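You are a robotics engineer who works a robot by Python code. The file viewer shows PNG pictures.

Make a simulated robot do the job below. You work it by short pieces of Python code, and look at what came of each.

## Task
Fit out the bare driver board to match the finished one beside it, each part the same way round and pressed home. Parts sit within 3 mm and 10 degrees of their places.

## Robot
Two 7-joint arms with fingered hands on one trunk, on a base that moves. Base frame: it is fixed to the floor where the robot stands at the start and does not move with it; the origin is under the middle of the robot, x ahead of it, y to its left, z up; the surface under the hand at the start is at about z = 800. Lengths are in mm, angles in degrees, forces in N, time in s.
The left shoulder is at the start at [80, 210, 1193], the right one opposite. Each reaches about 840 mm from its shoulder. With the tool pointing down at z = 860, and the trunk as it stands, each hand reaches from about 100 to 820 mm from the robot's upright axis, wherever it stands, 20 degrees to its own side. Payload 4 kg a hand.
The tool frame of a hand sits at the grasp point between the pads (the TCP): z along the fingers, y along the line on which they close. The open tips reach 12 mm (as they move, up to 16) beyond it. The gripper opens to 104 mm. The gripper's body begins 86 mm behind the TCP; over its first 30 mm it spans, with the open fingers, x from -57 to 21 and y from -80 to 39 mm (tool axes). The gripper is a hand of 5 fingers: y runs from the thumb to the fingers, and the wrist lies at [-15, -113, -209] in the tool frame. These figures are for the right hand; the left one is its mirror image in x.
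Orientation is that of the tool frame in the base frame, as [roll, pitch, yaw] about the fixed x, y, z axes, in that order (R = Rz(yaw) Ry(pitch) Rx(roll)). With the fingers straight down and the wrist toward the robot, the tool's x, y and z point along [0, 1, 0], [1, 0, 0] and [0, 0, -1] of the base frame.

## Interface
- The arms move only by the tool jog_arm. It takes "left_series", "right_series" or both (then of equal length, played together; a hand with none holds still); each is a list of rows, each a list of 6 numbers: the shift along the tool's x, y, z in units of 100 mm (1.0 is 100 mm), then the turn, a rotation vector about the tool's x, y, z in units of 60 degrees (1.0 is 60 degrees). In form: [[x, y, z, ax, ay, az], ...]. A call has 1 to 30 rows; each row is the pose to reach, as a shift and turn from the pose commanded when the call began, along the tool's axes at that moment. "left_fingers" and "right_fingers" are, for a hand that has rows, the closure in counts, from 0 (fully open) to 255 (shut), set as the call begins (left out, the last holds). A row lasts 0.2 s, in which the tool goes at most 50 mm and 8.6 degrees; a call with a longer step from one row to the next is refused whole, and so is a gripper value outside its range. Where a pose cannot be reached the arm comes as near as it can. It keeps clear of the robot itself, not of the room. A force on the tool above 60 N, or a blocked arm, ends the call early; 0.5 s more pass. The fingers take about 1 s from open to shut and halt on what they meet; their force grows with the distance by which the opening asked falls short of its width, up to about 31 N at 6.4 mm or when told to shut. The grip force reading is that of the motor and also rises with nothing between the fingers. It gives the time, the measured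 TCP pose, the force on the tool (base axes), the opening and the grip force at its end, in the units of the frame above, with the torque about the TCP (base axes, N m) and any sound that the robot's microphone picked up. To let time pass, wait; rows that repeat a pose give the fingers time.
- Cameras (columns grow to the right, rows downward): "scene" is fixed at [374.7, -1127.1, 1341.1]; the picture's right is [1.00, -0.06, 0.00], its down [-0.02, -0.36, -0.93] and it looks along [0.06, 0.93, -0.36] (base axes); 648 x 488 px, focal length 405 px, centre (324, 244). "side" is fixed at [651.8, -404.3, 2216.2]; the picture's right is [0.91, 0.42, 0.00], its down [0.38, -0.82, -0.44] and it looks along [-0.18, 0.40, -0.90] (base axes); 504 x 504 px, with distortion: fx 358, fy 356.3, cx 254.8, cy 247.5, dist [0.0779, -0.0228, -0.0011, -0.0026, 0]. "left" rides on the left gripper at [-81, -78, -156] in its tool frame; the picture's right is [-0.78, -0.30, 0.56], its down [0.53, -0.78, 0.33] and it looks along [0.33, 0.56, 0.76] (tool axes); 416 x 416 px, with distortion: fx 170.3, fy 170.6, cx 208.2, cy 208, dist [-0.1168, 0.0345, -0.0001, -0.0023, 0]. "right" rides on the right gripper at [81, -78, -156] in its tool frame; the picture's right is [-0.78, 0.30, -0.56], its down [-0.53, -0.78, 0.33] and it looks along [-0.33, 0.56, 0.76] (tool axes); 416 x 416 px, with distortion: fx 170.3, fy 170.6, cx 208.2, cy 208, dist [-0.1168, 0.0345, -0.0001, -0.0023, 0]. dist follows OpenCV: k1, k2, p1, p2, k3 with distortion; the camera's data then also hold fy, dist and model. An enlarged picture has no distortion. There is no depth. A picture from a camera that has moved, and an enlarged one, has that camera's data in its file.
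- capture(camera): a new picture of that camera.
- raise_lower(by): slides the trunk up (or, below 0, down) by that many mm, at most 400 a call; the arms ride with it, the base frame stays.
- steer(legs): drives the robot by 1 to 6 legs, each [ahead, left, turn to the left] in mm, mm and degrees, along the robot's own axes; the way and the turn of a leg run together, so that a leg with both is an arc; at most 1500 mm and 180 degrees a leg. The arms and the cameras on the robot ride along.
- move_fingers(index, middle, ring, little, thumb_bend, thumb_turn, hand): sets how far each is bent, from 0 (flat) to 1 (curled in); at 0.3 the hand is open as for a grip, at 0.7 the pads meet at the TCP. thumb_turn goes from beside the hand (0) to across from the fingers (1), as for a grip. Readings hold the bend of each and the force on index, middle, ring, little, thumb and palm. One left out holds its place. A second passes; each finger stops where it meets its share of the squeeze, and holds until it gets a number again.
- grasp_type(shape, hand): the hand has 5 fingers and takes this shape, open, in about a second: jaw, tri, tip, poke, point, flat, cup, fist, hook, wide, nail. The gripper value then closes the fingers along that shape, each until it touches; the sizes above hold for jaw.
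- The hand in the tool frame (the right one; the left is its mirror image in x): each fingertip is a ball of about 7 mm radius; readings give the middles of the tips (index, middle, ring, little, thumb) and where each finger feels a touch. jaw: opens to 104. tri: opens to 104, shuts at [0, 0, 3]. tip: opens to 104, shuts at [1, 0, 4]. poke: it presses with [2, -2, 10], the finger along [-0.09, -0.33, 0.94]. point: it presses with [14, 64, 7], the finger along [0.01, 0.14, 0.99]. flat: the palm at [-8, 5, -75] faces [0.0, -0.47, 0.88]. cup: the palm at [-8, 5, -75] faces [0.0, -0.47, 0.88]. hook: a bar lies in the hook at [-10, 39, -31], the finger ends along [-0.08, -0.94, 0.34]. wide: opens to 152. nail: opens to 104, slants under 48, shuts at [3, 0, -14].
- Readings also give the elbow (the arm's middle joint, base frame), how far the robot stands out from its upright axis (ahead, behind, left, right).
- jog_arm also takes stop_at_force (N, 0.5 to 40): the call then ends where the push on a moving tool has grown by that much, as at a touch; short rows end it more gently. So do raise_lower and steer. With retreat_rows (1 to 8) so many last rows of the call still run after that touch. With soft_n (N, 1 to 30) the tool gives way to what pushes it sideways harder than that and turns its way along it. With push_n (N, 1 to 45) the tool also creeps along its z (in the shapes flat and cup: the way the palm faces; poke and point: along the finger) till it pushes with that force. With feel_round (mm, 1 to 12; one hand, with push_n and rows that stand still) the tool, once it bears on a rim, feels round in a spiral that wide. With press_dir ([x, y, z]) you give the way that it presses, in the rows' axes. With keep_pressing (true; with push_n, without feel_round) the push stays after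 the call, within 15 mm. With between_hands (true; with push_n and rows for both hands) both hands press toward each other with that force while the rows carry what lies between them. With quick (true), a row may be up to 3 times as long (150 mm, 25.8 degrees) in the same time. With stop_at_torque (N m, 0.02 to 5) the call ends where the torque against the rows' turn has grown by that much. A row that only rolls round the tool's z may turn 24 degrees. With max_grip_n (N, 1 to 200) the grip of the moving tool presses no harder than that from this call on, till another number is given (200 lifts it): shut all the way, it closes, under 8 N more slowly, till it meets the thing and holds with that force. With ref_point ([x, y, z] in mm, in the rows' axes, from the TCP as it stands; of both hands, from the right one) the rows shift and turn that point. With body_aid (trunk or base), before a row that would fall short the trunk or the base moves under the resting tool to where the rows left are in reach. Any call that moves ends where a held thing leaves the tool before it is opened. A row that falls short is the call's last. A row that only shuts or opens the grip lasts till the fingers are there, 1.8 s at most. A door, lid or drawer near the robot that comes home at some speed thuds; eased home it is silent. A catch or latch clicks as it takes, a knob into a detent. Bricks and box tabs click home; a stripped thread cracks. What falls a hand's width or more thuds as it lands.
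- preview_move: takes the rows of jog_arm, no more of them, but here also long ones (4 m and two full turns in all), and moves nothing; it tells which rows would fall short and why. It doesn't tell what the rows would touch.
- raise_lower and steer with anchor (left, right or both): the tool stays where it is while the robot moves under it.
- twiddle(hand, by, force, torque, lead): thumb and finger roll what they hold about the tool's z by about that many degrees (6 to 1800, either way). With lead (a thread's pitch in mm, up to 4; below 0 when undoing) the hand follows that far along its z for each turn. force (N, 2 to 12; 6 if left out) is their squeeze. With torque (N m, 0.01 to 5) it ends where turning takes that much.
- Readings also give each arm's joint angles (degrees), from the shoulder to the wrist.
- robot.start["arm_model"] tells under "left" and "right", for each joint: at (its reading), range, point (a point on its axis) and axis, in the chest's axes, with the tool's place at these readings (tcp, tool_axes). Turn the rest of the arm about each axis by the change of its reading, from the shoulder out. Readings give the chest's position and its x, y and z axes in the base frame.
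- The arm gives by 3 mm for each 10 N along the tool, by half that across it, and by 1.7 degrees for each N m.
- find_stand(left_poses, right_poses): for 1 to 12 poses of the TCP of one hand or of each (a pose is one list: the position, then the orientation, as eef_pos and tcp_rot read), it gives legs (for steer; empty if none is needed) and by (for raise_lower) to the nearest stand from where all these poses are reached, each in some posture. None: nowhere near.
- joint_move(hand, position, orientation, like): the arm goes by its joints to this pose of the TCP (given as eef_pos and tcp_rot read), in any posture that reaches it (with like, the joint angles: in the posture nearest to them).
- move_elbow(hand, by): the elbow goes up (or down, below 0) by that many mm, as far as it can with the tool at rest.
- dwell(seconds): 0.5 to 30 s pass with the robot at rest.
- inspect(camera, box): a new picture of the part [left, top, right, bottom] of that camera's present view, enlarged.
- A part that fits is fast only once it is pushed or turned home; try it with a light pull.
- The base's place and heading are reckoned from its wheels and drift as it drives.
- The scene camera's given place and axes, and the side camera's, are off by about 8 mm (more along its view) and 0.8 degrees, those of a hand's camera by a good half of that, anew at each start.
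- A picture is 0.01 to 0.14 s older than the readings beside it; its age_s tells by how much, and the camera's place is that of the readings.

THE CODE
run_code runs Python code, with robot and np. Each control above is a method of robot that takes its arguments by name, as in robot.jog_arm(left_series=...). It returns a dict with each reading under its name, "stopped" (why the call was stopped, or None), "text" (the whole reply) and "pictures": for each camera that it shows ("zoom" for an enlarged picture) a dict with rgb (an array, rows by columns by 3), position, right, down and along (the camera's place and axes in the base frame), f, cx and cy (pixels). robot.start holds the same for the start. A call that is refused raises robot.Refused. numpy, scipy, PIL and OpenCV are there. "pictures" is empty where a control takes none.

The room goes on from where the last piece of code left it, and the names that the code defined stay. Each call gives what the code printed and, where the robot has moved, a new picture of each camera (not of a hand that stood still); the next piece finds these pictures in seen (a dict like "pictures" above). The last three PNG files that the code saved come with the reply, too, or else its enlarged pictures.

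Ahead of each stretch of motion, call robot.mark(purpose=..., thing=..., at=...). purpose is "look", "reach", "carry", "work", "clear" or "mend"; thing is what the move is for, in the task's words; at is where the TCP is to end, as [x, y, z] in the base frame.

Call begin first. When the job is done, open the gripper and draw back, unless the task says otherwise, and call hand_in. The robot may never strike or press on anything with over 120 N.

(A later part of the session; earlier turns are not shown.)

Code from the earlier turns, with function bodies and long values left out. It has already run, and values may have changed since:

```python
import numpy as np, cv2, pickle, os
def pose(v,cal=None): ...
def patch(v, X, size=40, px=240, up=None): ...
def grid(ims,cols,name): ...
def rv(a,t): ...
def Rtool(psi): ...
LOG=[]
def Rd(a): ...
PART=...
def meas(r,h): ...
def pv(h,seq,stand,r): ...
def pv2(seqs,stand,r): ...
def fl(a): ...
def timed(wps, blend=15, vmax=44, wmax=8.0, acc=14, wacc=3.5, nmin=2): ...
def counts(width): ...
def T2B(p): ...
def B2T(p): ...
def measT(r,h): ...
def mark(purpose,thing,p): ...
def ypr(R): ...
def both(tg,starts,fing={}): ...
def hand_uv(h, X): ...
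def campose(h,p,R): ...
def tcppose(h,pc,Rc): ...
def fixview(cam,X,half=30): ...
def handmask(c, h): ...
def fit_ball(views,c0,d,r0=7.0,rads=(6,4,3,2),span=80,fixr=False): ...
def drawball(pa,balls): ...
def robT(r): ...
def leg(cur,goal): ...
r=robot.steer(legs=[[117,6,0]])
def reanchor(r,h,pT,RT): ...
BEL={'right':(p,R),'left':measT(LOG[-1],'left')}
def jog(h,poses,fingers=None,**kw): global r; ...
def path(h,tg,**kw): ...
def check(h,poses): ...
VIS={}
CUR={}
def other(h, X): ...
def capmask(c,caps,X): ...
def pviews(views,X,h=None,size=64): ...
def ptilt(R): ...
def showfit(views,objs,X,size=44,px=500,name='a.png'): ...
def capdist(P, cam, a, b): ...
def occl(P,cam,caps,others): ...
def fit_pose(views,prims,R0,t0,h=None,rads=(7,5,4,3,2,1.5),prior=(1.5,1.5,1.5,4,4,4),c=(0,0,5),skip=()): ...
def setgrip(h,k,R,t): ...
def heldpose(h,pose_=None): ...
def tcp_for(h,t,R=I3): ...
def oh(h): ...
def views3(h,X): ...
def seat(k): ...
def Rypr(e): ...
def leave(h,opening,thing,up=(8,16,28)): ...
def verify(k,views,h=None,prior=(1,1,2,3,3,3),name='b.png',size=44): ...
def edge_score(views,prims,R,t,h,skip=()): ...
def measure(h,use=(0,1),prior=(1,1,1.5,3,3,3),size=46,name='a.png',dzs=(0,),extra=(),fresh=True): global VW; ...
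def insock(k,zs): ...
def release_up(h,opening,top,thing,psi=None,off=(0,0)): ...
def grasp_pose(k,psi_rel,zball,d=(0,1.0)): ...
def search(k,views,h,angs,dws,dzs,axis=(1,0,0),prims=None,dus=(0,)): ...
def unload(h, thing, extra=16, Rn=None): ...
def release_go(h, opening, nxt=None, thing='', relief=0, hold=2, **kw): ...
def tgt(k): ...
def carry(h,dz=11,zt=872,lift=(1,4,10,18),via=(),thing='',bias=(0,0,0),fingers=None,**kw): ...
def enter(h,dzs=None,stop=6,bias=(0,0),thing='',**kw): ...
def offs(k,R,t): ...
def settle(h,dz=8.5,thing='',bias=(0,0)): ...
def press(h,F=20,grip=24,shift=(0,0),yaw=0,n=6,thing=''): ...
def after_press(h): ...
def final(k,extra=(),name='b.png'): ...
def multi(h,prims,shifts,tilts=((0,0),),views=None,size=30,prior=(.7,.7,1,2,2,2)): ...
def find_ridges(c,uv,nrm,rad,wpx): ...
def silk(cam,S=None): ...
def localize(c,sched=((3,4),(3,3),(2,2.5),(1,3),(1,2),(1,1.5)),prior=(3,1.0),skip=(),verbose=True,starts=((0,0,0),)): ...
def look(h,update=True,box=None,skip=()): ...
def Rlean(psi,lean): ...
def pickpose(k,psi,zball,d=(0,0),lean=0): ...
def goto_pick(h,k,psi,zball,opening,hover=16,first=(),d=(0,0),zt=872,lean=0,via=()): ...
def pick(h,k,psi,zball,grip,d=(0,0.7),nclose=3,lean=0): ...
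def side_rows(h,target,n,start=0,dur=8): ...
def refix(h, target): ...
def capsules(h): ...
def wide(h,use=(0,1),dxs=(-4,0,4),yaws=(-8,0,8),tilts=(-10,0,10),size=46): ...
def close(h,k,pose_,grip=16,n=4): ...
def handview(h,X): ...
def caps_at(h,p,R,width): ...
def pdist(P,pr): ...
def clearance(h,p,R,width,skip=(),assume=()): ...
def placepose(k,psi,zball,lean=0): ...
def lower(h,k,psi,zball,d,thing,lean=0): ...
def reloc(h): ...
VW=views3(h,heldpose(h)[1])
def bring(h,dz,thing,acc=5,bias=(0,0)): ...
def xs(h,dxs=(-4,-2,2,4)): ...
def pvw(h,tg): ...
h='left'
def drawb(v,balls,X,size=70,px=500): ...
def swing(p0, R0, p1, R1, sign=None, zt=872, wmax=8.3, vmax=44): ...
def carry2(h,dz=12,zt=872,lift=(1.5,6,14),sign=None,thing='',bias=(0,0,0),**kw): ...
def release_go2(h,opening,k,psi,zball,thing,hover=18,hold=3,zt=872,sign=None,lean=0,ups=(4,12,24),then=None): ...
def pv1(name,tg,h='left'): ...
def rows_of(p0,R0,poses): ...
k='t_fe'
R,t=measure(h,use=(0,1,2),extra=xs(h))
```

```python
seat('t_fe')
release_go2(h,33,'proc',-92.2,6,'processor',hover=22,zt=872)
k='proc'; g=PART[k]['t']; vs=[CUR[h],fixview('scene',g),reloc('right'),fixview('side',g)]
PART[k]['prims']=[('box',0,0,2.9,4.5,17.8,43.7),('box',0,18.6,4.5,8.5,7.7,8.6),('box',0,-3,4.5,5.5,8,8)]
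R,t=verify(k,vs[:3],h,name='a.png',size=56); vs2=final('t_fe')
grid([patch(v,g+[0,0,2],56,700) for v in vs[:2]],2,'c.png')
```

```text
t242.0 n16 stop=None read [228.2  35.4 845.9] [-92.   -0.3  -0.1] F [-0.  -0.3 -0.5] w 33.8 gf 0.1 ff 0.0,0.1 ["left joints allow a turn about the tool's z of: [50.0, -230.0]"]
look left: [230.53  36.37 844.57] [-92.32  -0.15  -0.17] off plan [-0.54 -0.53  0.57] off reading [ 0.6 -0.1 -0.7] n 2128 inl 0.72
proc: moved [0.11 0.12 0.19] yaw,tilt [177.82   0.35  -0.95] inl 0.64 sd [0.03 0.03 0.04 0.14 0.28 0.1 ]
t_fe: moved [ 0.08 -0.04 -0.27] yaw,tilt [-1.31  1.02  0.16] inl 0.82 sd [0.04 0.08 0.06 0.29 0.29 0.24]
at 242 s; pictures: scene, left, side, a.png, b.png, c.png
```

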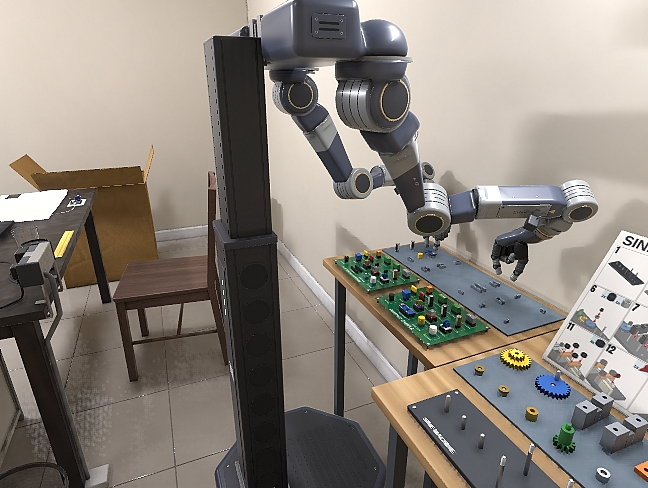

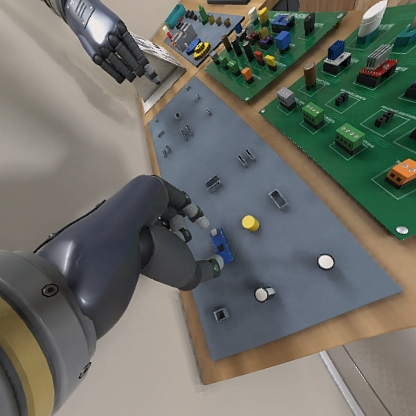

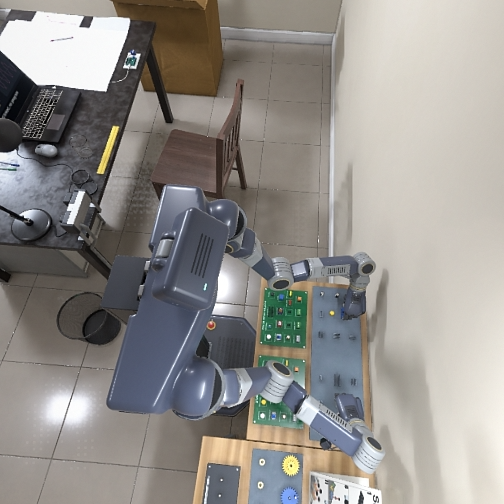

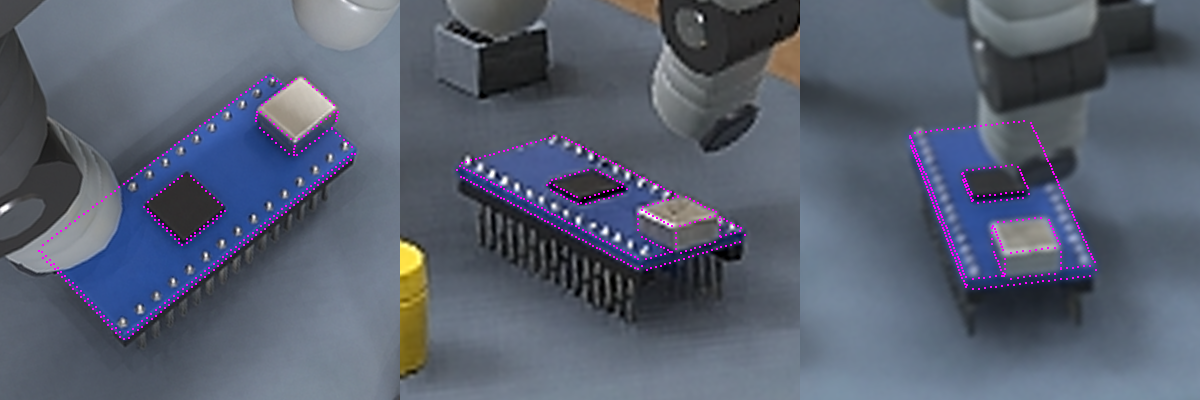

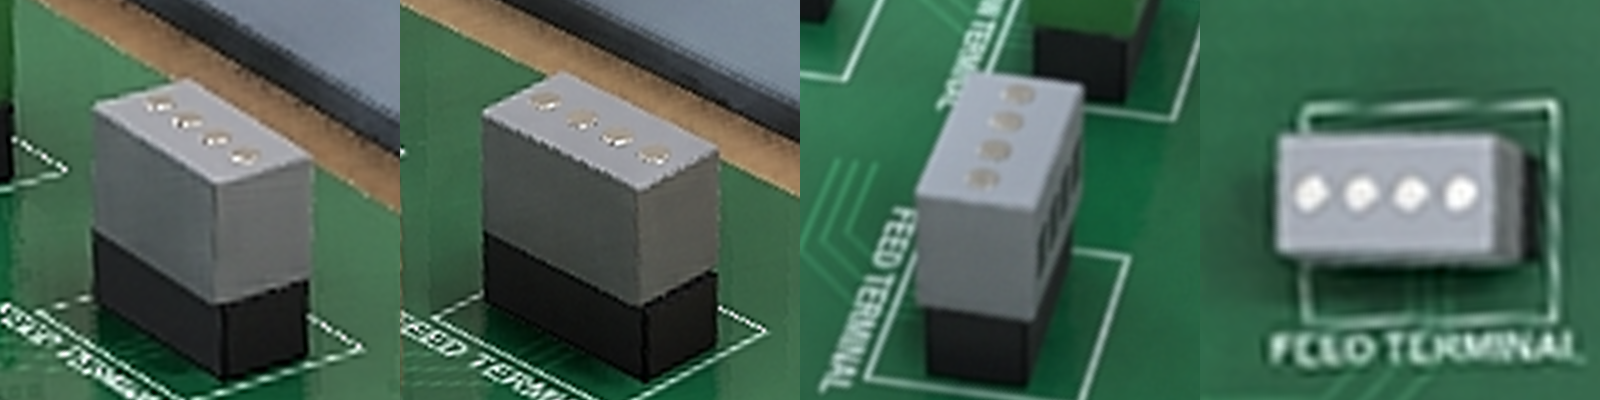

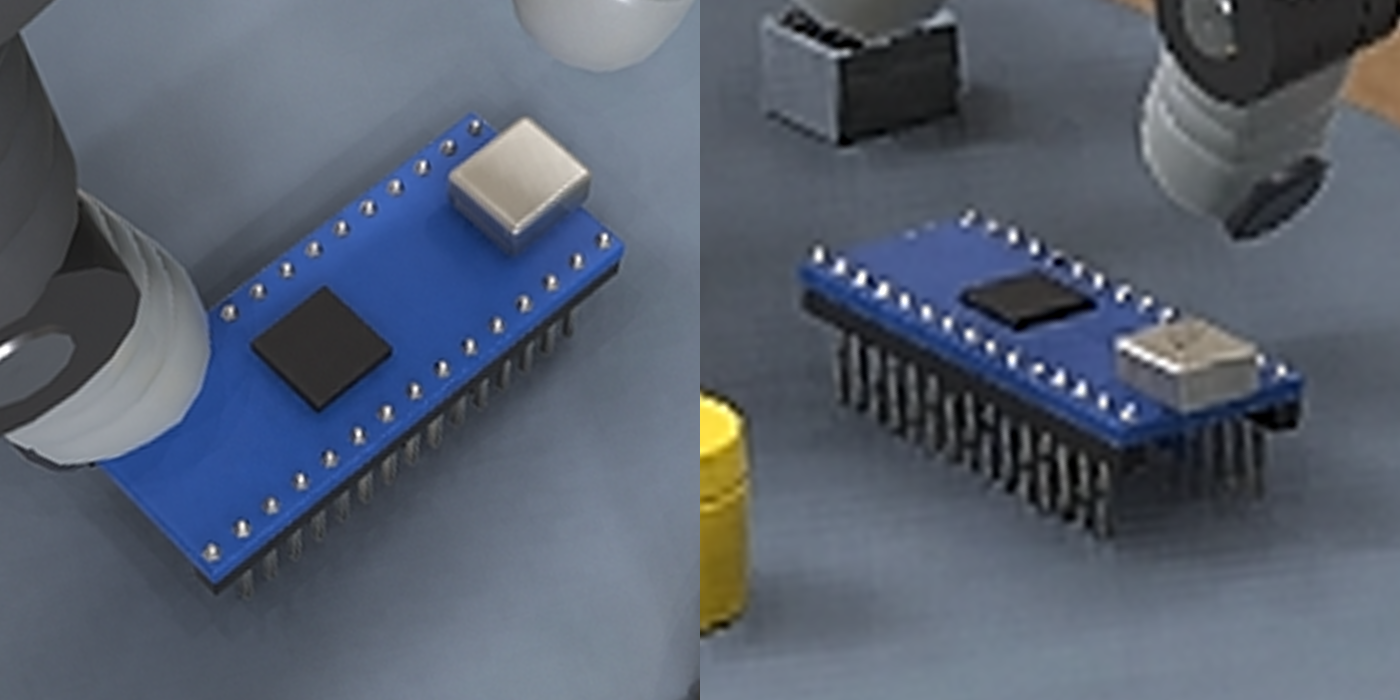

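```python
PART[k]['t']=np.array([231.2,37.0,812.75]); PART[k]['R']=Rd(177.82)
PART[k]['full']=PART[k]['prims']+[('box',s*7.55,0,0,2.9,2.6,42.6) for s in(-1,1)]
Rg=Rtool(-92.2)@rv([1,0,0],np.radians(-2.5)); pg=PART[k]['t']+Rtool(-92.2)@[0,1.5,0]; pg[2]=822.3
p,R=BEL[h]; ps=[(np.r_[pg[:2],p[2]-z],Rg) for z in(1,3.5,9,16)]+[(pg+[0,0,1.5],Rg),(pg,Rg)]
mark('reach','processor',pg); jog(h,ps,fingers=counts(55)); look(h)
def balls(h,views,show='a.png'):
    p,R=VIS[h]; tips=np.array(LOG[-1][h+'_fingertips']); out=[]
    for i,dd,r0 in((0,[0,-0.45,0.9],6.7),(4,[0,0.45,0.9],7.5)):
        c0=p+R@tips[i]; pv3=[patch(v,c0,30,int(30*v['f']/np.linalg.norm(c0-pose(v)[0])*1.2)) for v in views]
        x=fit_ball(pv3,c0,R@np.array(dd),r0,span=75,fixr=True); out.append(x[:3]); print('ball',x[:3].round(2),'tool',(R.T@(x[:3]-p)).round(2),tips[i])
    return out
vs=[CUR[h],fixview('scene',g)]; b=balls(h,vs)
P=PART[k]; print('in part frame',[(P['R'].T@(x-P['t'])).round(2) for x in b])
grid([drawb(v,[(b[0],6.7),(b[1],7.5)],g+[0,0,5],90,700) for v in vs],2,'a.png')
```

```text
t243.4 n6 stop=None read [230.2  34.7 823.3] [-91.5  -2.7   0. ] F [ 0.3 -0.2 -0.2] w 54.5 gf 0.1 ff 0.0,0.1 ["left joints allow a turn about the tool's z of: [30.0, -220.0]"]
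look left: [231.18  35.05 822.42] [-91.82  -2.5   -0.17] off plan [ 0.03 -0.45  0.12] off reading [-0.7 -0.6 -0.3] n 1744 inl 0.69
ball [230.7   -0.23 819.31] tool [ 0.65 35.11  4.65] [ 0.1 33.9  4.4]
ball [232.26  70.11 819.25] tool [ -0.02 -35.17   1.63] [ -0.3 -35.    3.2]
in part frame [array([-0.91, 37.22,  6.56]), array([  0.2 , -33.12,   6.5 ])]
at 243 s; pictures: scene, left, side, a.png
```

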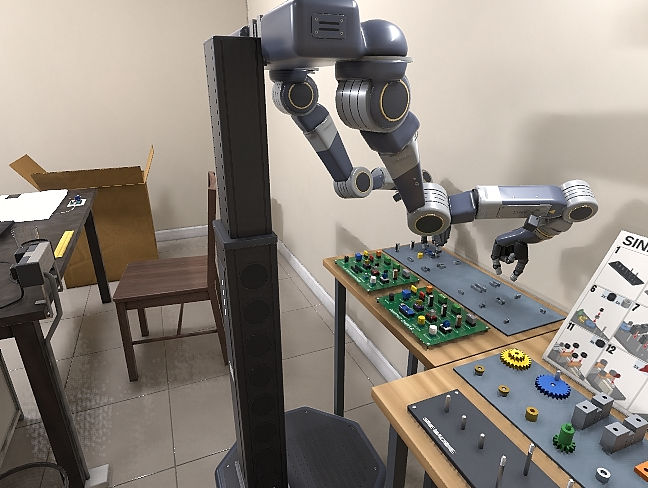

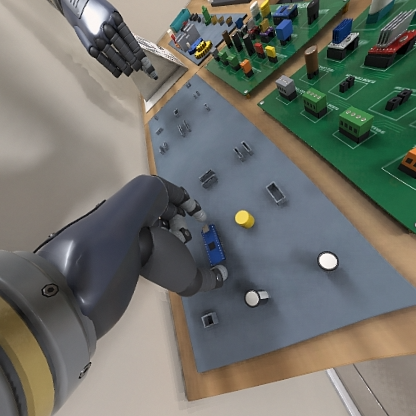

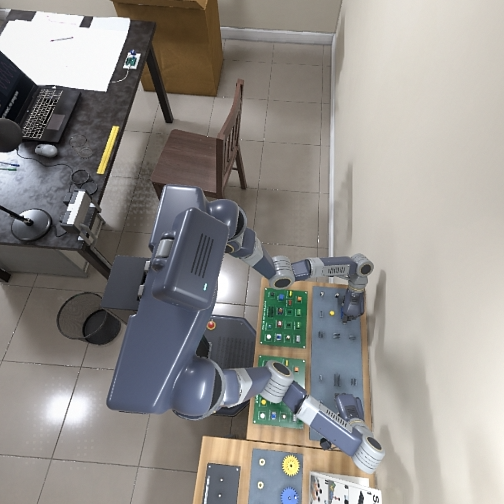

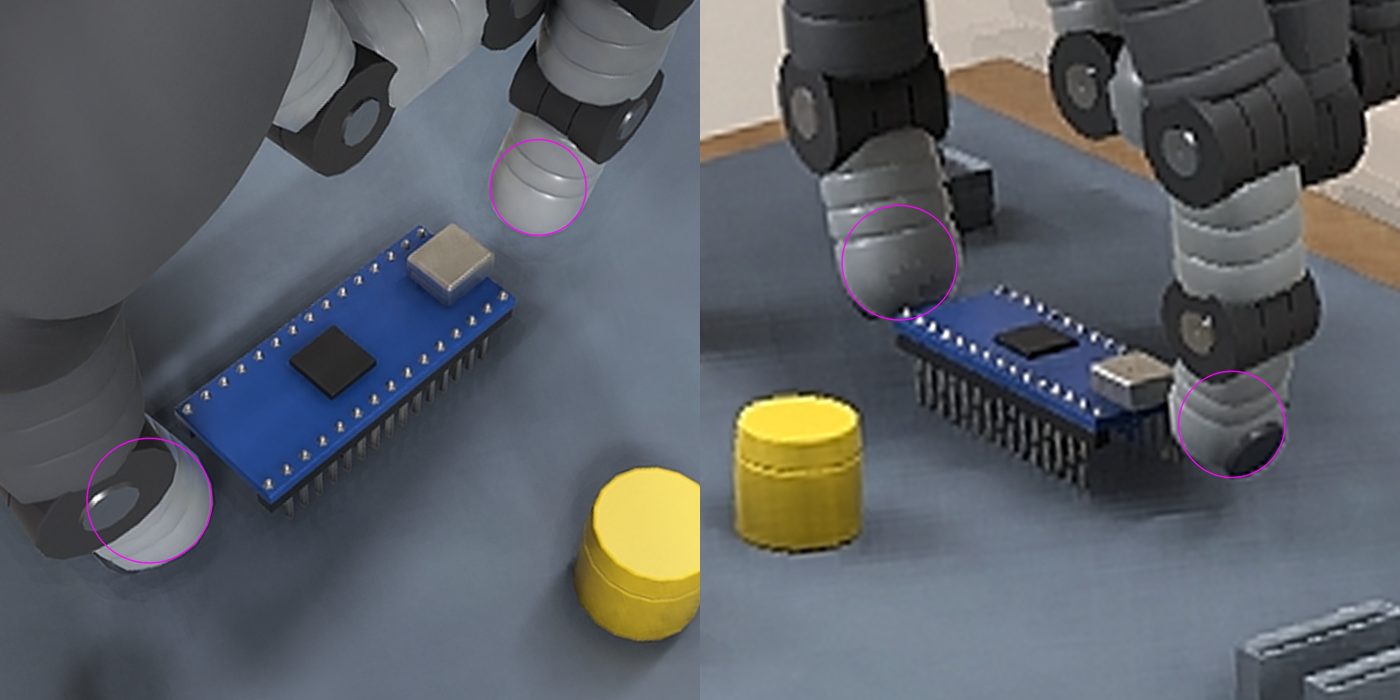

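```python
p,R=BEL[h]; close(h,k,(p+Rtool(-92.2)@[0,-0.9,0.3],R),12,n=5); R_,t_=measure(h,use=(0,1,2),size=62,extra=[(PART[k]['R'],PART[k]['t']+[0,dw,0]) for dw in(-2,-1,1,2)])
def touches(h):
    R,t=heldpose(h); p,Rt=VIS[h]; q=LOG[-1]
    for i in(0,4):
        print('tip',(R.T@(p+Rt@np.array(q[h+'_fingertips'][i])-t)).round(1),'touch',None if not q.get(h+'_touch') or q[h+'_touch'][i] is None else (R.T@(p+Rt@np.array(q[h+'_touch'][i])-t)).round(1))
touches(h)
```

```text
t245.2 n5 stop=None read [230.9  36.  824.8] [-91.6  -2.5   0. ] F [-0.3  1.   3.9] w 38.6 gf 12.6 ff 10.0,8.7 ["left joints allow a turn about the tool's z of: [30.0, -220.0]"]
look left: [232.2   36.62 823.89] [-91.8   -2.38  -0.06] off plan [0.99 0.66 1.76] off reading [-0.4 -0.4 -0.3] n 1788 inl 0.70
[-0.6, 25.2, 3.8] [-0.2, -27.1, 2.4] [[-0.6, 20.4, 3.6], None, None, None, [0.1, -24.1, 7.0]]
proc: off goal [287.71  23.22  -6.76] yaw,tilt [179.04  -1.42  -2.11] score 0.55 inl 0.52 in tool [-0.53 -2.01 10.07] change [ 0.47 -1.2  -1.05]
tip [ 0.2 27.1  6.8] touch [ 0.1 22.3  6.9]
tip [ -1.  -25.2   7.2] touch [ -1.  -22.1   2.6]
at 245 s; pictures: scene, left, side, a.png
```

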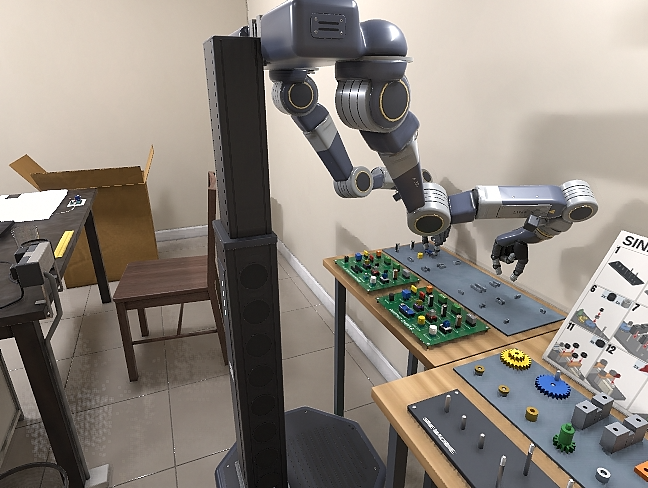

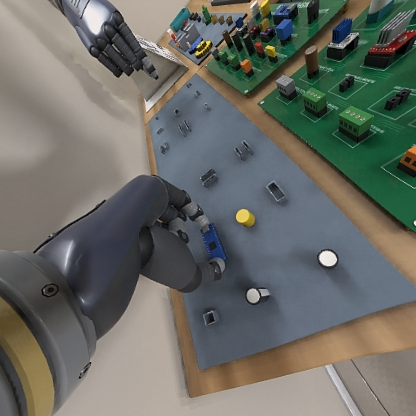

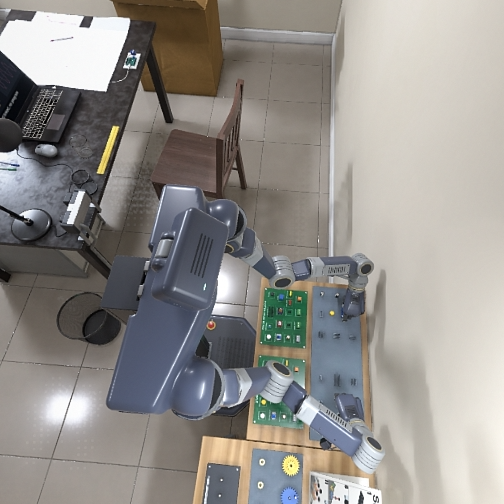

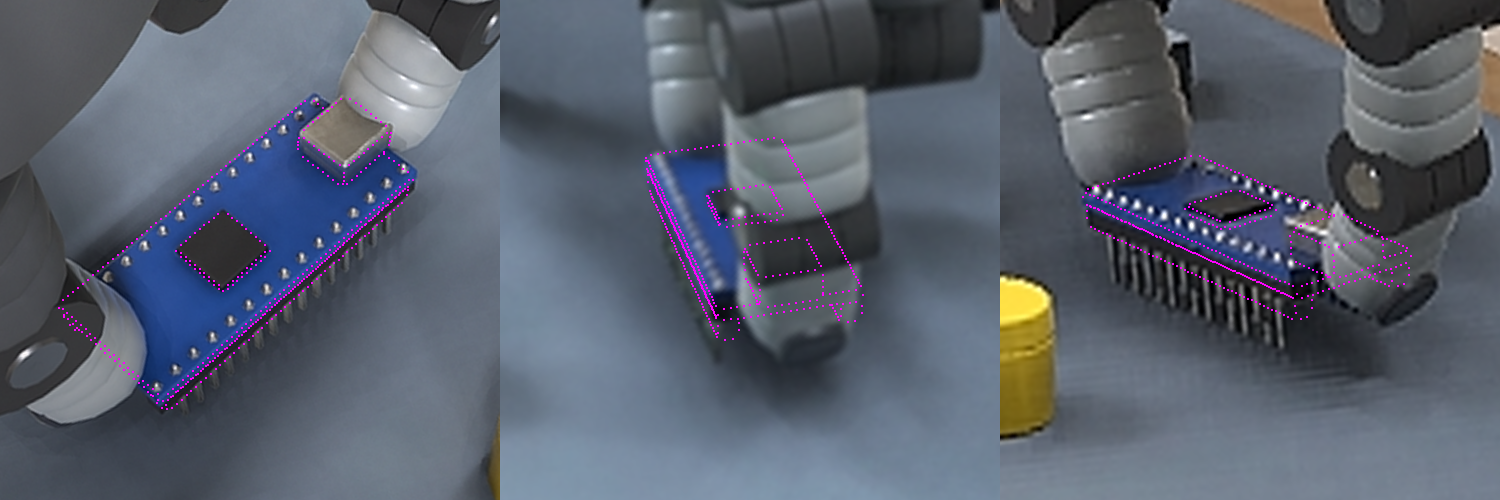

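```python
prims=PART[k]['full']; pv_=pviews(VW,PART[k]['t']+[0,0,4],None,80); res=[]
for pit in(-3,-5,-7,-9):
  for dw in(0,1,2):
    Ra=rv([1,0,0],np.radians(pit))@PART[k]['R']; ta=PART[k]['t']+[0.3,dw,-pit*0.3]
    R,t,inl,sd=fit_pose(pv_,prims,Ra,ta,h,rads=(5,3,2,1.5),prior=(1.5,1.5,1.5,3,3,3)); res.append((edge_score(pv_,prims,R,t,h),R,t))
res.sort(key=lambda a:-a[0])
for s,R,t in res[:3]: print(round(s,2),t.round(2),ptilt(R).round(1))
s,R,t=res[0]; setgrip(h,k,R,t); touches(h); showfit(VW,[(prims,R,t)],t+[0,0,3],62,500)
b=balls(h,[VW[0],VW[2]]); print([(R.T@(x-t)).round(2) for x in b])
X=t+R@[0,-22,6]; grid([patch(v,X,26,500) for v in VW],3,'b.png')
```

```text
0.64 [231.26  38.12 814.42] [177.6  -4.7  -0.6]
0.64 [231.25  38.12 814.43] [177.6  -4.7  -0.6]
0.64 [231.27  38.12 814.41] [177.7  -4.7  -0.7]
tip [-0.7 27.3  4.5] touch [-0.7 22.5  4.9]
tip [ -0.6 -24.9   8. ] touch [ -0.9 -22.1   3.3]
ball [231.32  10.63 820.81] tool [-0.06 25.85  4.16] [-0.6 25.2  3.8]
ball [232.62  63.69 821.14] tool [ -0.42 -27.16   1.62] [ -0.2 -27.1   2.4]
[array([-1.28, 27.89,  4.1 ]), array([ -0.4 , -24.96,   8.8 ])]
at 245 s; pictures: a.png, b.png
```

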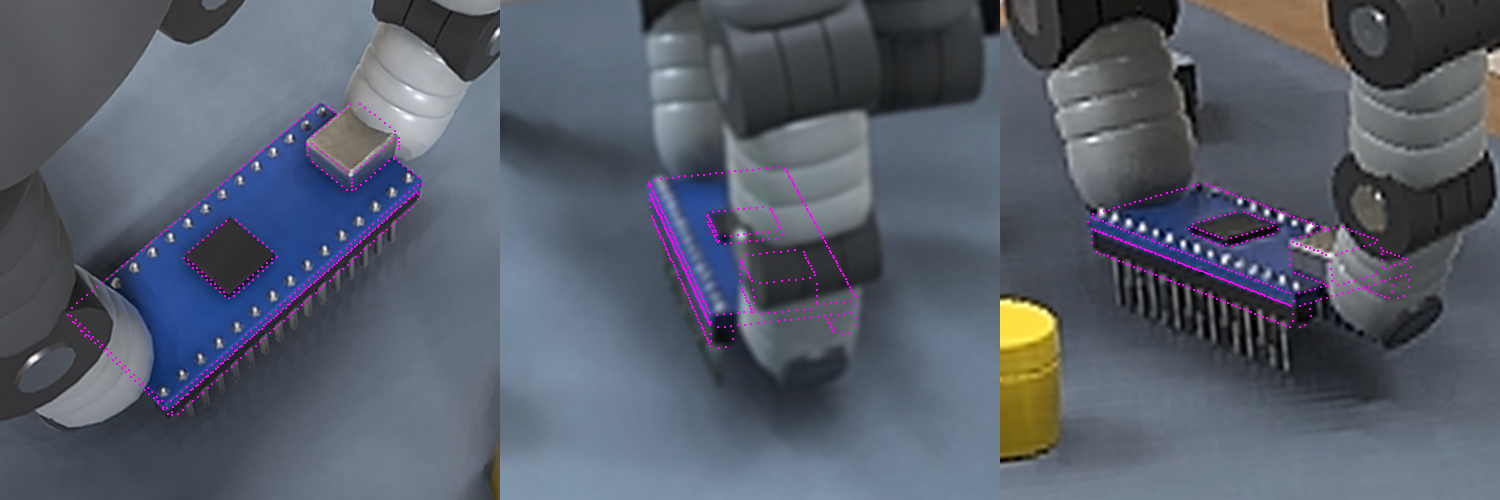

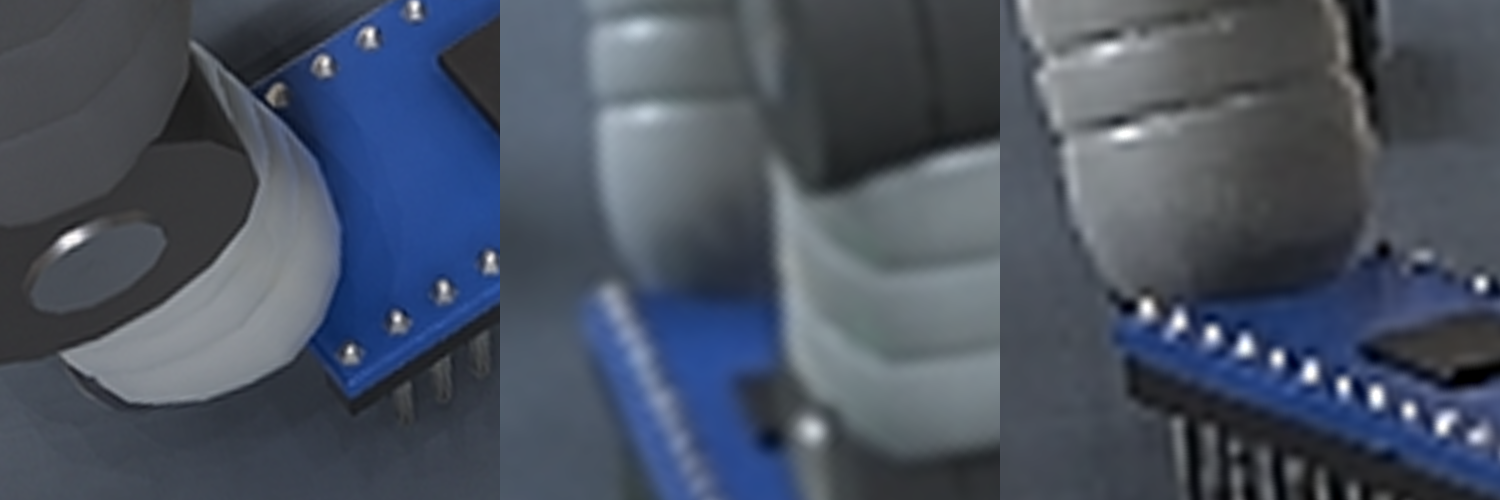

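```python
p,R=BEL[h]; P=PART[k]; P['state']='mat'; P['t']=np.array([231.3,37.9,812.75]); P['R']=Rd(177.7)
Rg=Rtool(-92.3)@rv([1,0,0],np.radians(-2.4)); pg=P['t']+Rtool(-92.3)@[-0.2,1.0,0]; pg[2]=819.8
mark('mend','processor',pg)
jog(h,[(p,R),(p,R),((p+pg)/2,Rg),(pg,Rg)],fingers=counts(53)); look(h)
vs=[CUR[h],fixview('scene',g),reloc('right')]; R_,t_=verify(k,vs,h,name='b.png',size=62,prior=(1.5,1.5,0.3,0.5,0.5,3))
P['t']=np.r_[t_[:2],812.75]; P['R']=Rd(ptilt(R_)[0])
b=balls(h,vs[:2]); print('in part frame',[(R_.T@(x-t_)).round(2) for x in b])
grid([drawb(v,[(b[0],6.7),(b[1],7.5)],g+[0,0,5],90,700) for v in vs[:2]],2,'a.png')
```

```text
t247.6 n4 stop=None read [229.2  37.4 820.6] [-92.2  -2.2   0.1] F [-0.4 -0.6  0.7] w 52.8 gf 0.1 ff 0.1,0.0 ["left joints allow a turn about the tool's z of: [30.0, -220.0]"]
look left: [231.19  36.85 819.13] [-92.36  -2.04  -0.09] off plan [ 0.13 -0.06 -0.67] off reading [ 0.3 -1.6 -0.9] n 1669 inl 0.69
proc: moved [-0.15  1.41  0.62] yaw,tilt [177.04  -0.12  -0.39] inl 0.62 sd [0.03 0.09 0.05 0.17 0.23 0.12]
ball [229.87   3.15 816.27] tool [ 0.07 33.6   4.06] [-1.1 32.8  5.2]
ball [232.26  71.29 816.41] tool [ -0.35 -34.53   1.49] [  0.2 -35.5   2.9]
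in part frame [array([-0.61, 36.18,  2.83]), array([  0.53, -31.98,   3.09])]
at 248 s; pictures: scene, left, side, b.png, a.png
```

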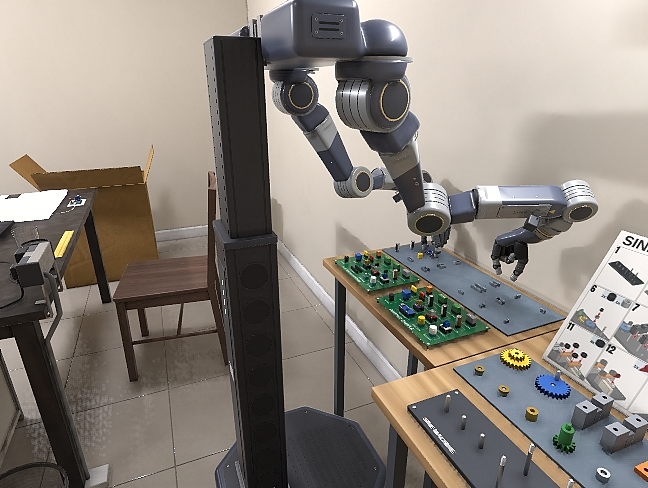

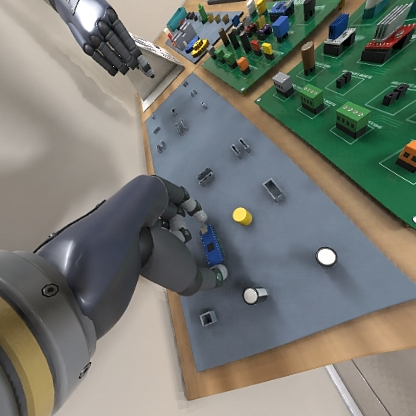

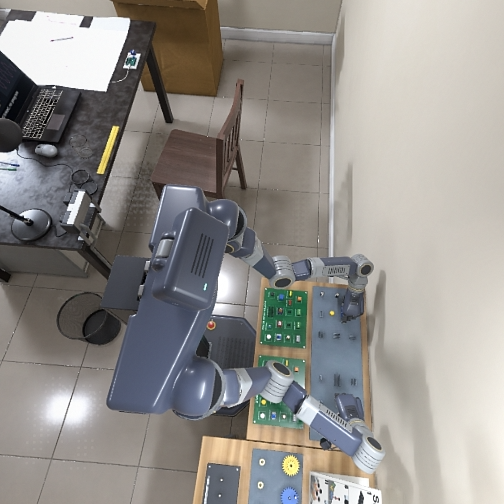

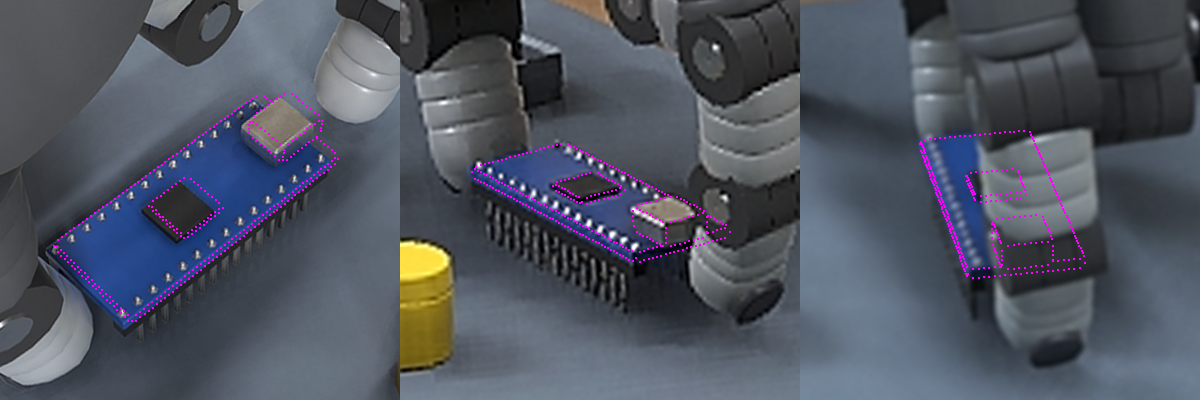

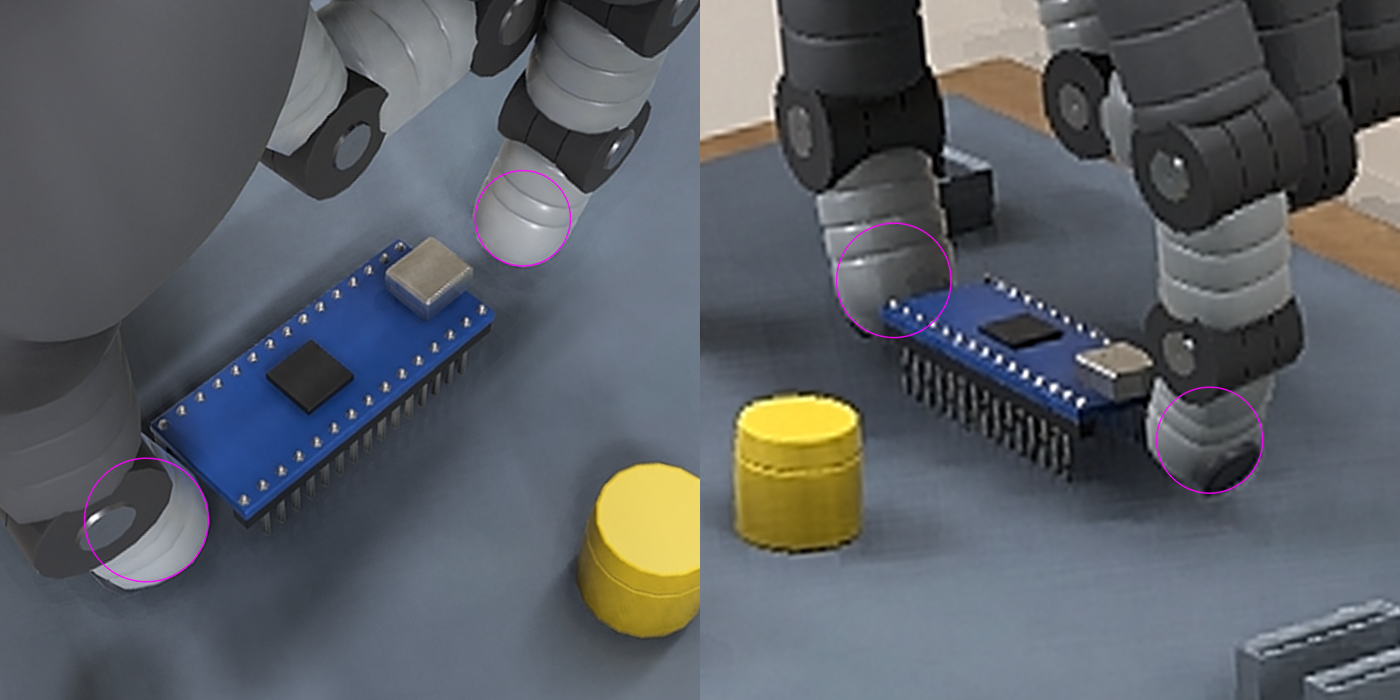

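```python
PART[k]['prims']=[('box',0,0,2.9,4.5,17.8,43.7),('box',0,18.2,4.5,8.5,7.7,8.6),('box',0,-3,4.5,5.5,8,8)]
PART[k]['full']=PART[k]['prims']+[('box',s*7.55,0,0,2.9,2.6,42.6) for s in(-1,1)]
prims=PART[k]['prims']; pv_=pviews(vs,P['t']+[0,0,4],None,80); res=[]
for dw in(0,1,2,3):
  for du in(-0.7,0,0.7):
    R,t,inl,sd=fit_pose(pv_,prims,Rd(177.5),P['t']+[du,dw,0],h,rads=(5,3,2,1.5),prior=(1.5,1.5,.5,1,1,3),skip=(k,)); res.append((edge_score(pv_,prims,R,t,h,skip=(k,)),R,t))
res.sort(key=lambda a:-a[0])
for s,R,t in res[:3]: print(round(s,2),t.round(2),ptilt(R).round(1))
s,R_,t_=res[0]; showfit(vs,[(prims,R_,t_)],t_+[0,0,3],62,500); print('in part frame',[(R_.T@(x-t_)).round(2) for x in b])
P['t']=t_.copy(); P['R']=Rd(ptilt(R_)[0])
```

```text
0.69 [231.55  40.55 812.83] [177.2   0.1  -0.9]
0.69 [231.55  40.55 812.83] [177.2   0.1  -0.8]
0.69 [231.55  40.56 812.83] [177.2   0.   -0.9]
in part frame [array([-0.21, 37.43,  3.52]), array([  0.75, -30.74,   3.52])]
at 248 s; pictures: a.png
```

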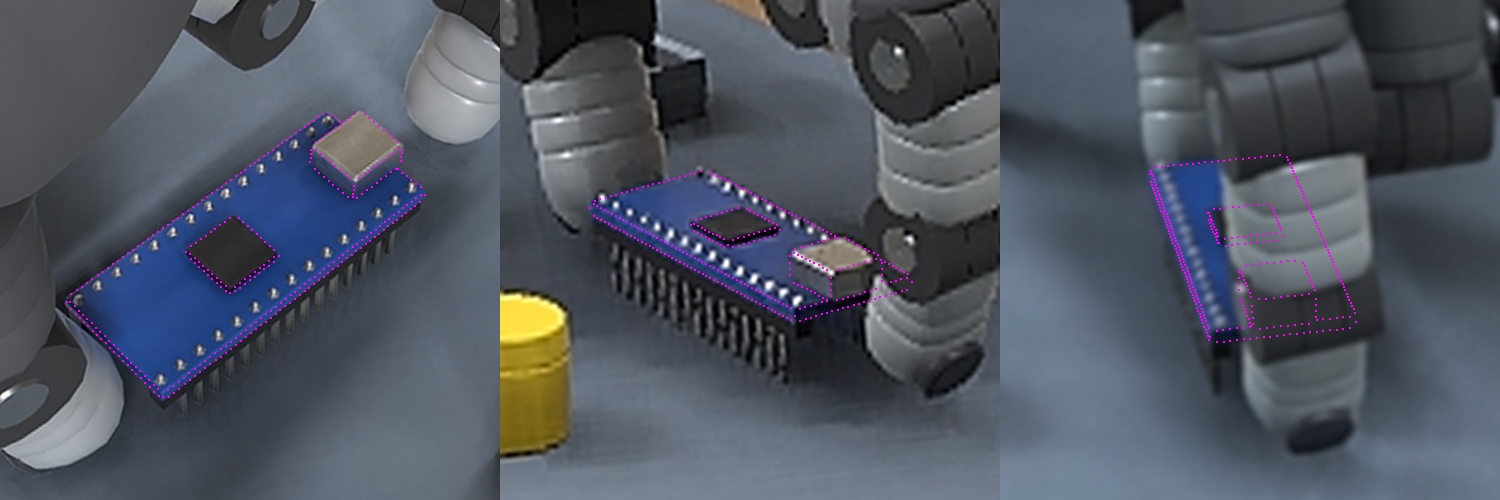

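```python
p,R=BEL[h]; mark('reach','processor',p+[0.3,2.1,0.1])
close(h,k,(p+[0.3,2.1,0.1],Rd(-0.4)@R),12,n=5); R_,t_=measure(h,use=(0,1,2),size=62,extra=[(rv([1,0,0],np.radians(pi_))@P['R'],P['t']+[0,dw,abs(pi_)*.3]) for dw in(-2,-1,0,1) for pi_ in(-2,0,2)])
touches(h); b=balls(h,[VW[0],VW[2]]); print('in part frame',[(R_.T@(x-t_)).round(2) for x in b])
```

```text
t249.1 n5 stop=None read [231.4  38.3 821.1] [-92.6  -2.4   0.5] F [-0.4  0.4  0.8] w 38.9 gf 11.8 ff 10.8,10.8 ["left joints allow a turn about the tool's z of: [30.0, -220.0]"]
look left: [232.33  39.06 819.58] [-92.86  -2.23   0.37] off plan [0.84 0.11 0.35] off reading [-0.8 -0.2 -0.9] n 1682 inl 0.71
[0.3, 27.2, 4.6] [-0.2, -27.7, 2.8] [[0.7, 22.7, 4.0], None, None, None, [-0.1, -23.0, 2.8]]
proc: off goal [287.48  24.52  -7.65] yaw,tilt [177.     0.04  -1.34] score 0.66 inl 0.64 in tool [-0.92 -0.68  6.7 ] change [-0.02  1.04  0.02]
tip [-1.3 27.8  3.2] touch [-1.7 23.2  3.6]
tip [ -0.7 -27.2   2.8] touch [ -0.8 -22.5   3. ]
ball [231.61  11.81 816.01] tool [ 0.62 27.09  4.64] [ 0.3 27.2  4.6]
ball [233.67  66.27 815.71] tool [ -0.04 -27.38   2.81] [ -0.2 -27.7   2.8]
in part frame [array([-1.66, 27.66,  3.17]), array([ -0.85, -26.84,   2.79])]
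at 249 s; pictures: scene, left, side, a.png
```

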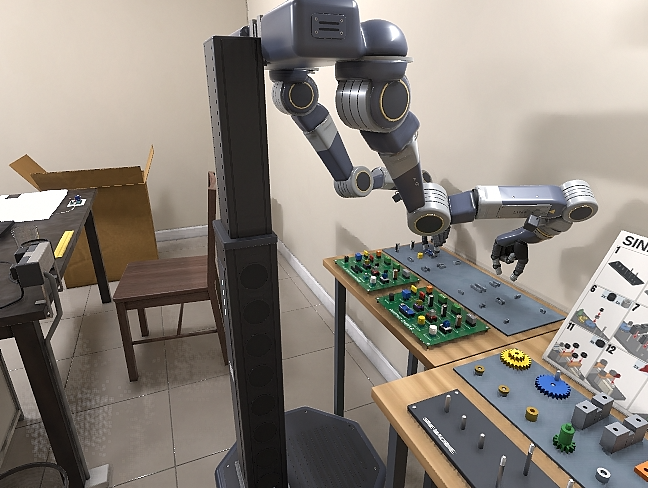

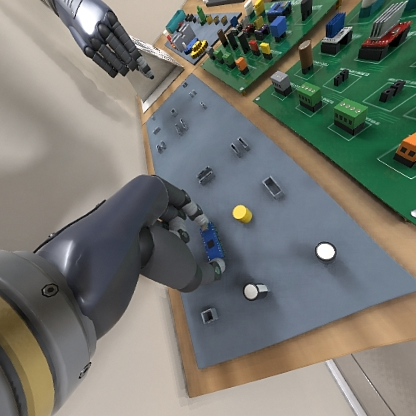

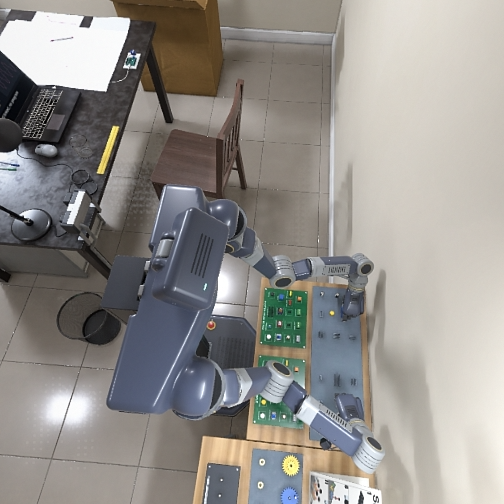

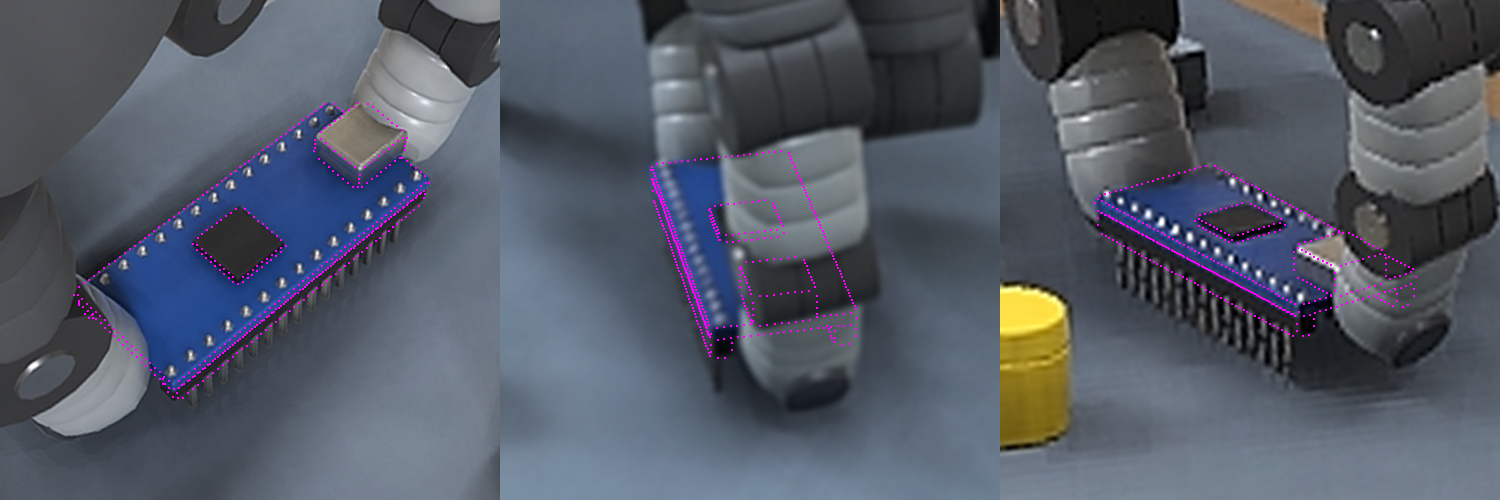

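```python
carry2(h,12.5,zt=872,lift=(1.5,6,14),sign=+1,thing='processor'); R_,t_=measure(h,use=(0,1,2),size=62,extra=xs(h)); touches(h)
```

```text
t255.1 n28 stop=None read [-58.4  14.3 838.9] [90.  -2.2 -1.4] F [-0.3 -0.4 -0.3] w 39.2 gf 12.3 ff 11.3,11.2 ["left joints allow a turn about the tool's z of: [160.0, -120.0]"]
look left: [-57.14  16.09 838.02] [89.86 -2.1  -1.38] off plan [-0.11  0.68 -1.69] off reading [-0.5  0.8 -0.3] n 2787 inl 0.69
[-0.1, 26.9, 3.9] [-0.8, -27.6, 2.6]
proc: off goal [ 0.12  0.48 10.41] yaw,tilt [ 0.17  0.31 -0.81] score 0.65 inl 0.59 in tool [-1.09 -0.87  7.11] change [-0.17 -0.19  0.4 ]
tip [-0.9 27.7  4.1] touch [-0.5 22.8  3.5]
tip [ -0.5 -26.9   3.7] touch [ -0.6 -22.5   3.4]
at 255 s; pictures: scene, left, side, a.png
```

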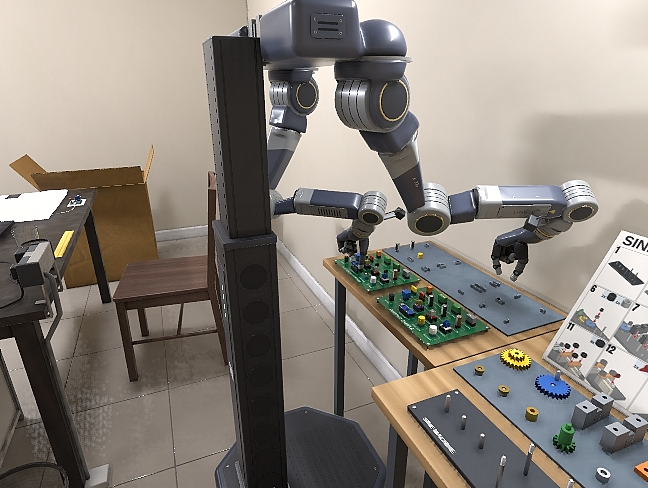

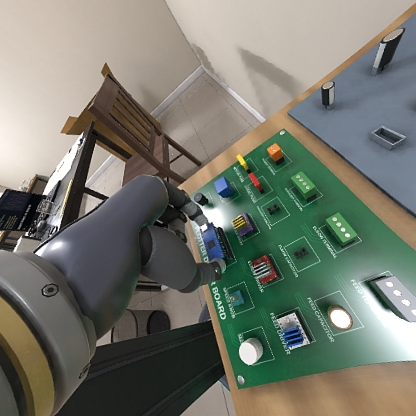

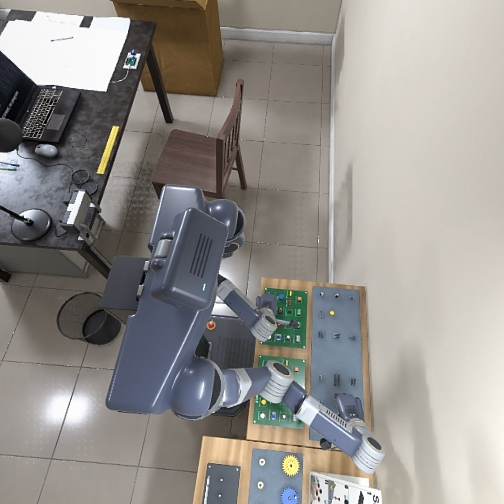

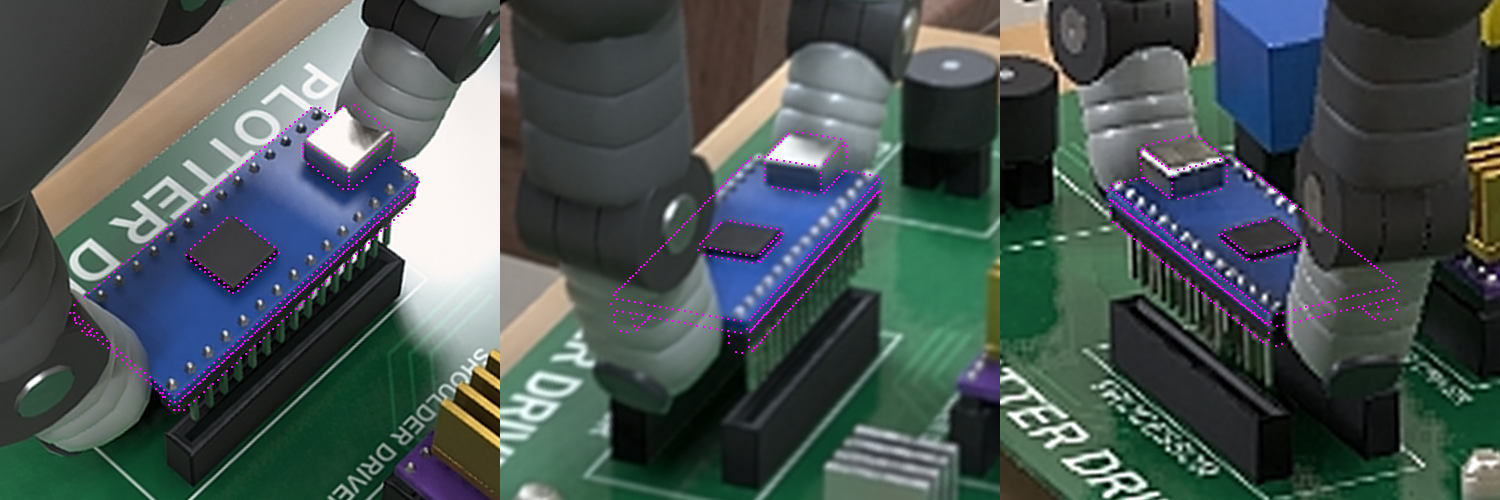

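```python
enter(h,dzs=[9.3,8.2,7.2,6,4.7,3.7],stop=6,thing='processor'); R_,t_=measure(h,use=(0,1,2),size=62,extra=insock(k,(4,5,6,7))); touches(h)
```

```text
t256.8 n6 stop=None read [-57.7  15.  832.4] [89.9 -1.9 -0.5] F [0.3 0.1 0. ] w 32.0 gf 12.9 ff 6.7,7.1 ["left joints allow a turn about the tool's z of: [160.0, -120.0]"]
look left: [-57.34  15.45 831.22] [89.73 -1.82 -0.67] off plan [-0.18 -0.2  -0.1 ] off reading [-1.3 -0.5 -0.6] n 2772 inl 0.67
proc: off goal [-0.1  -0.03  3.97] yaw,tilt [-0.72  1.9   0.51] score 0.42 inl 0.66 in tool [-1.16 -0.69  6.75] change [-0.08  0.17 -0.36]
tip [ 0.3 14.4  5.1] touch [-1.1 24.4 27.6]
tip [ -0.9 -18.1   5.7] touch [ -0.2 -15.5  11.1]
at 257 s; pictures: scene, left, side, a.png
```

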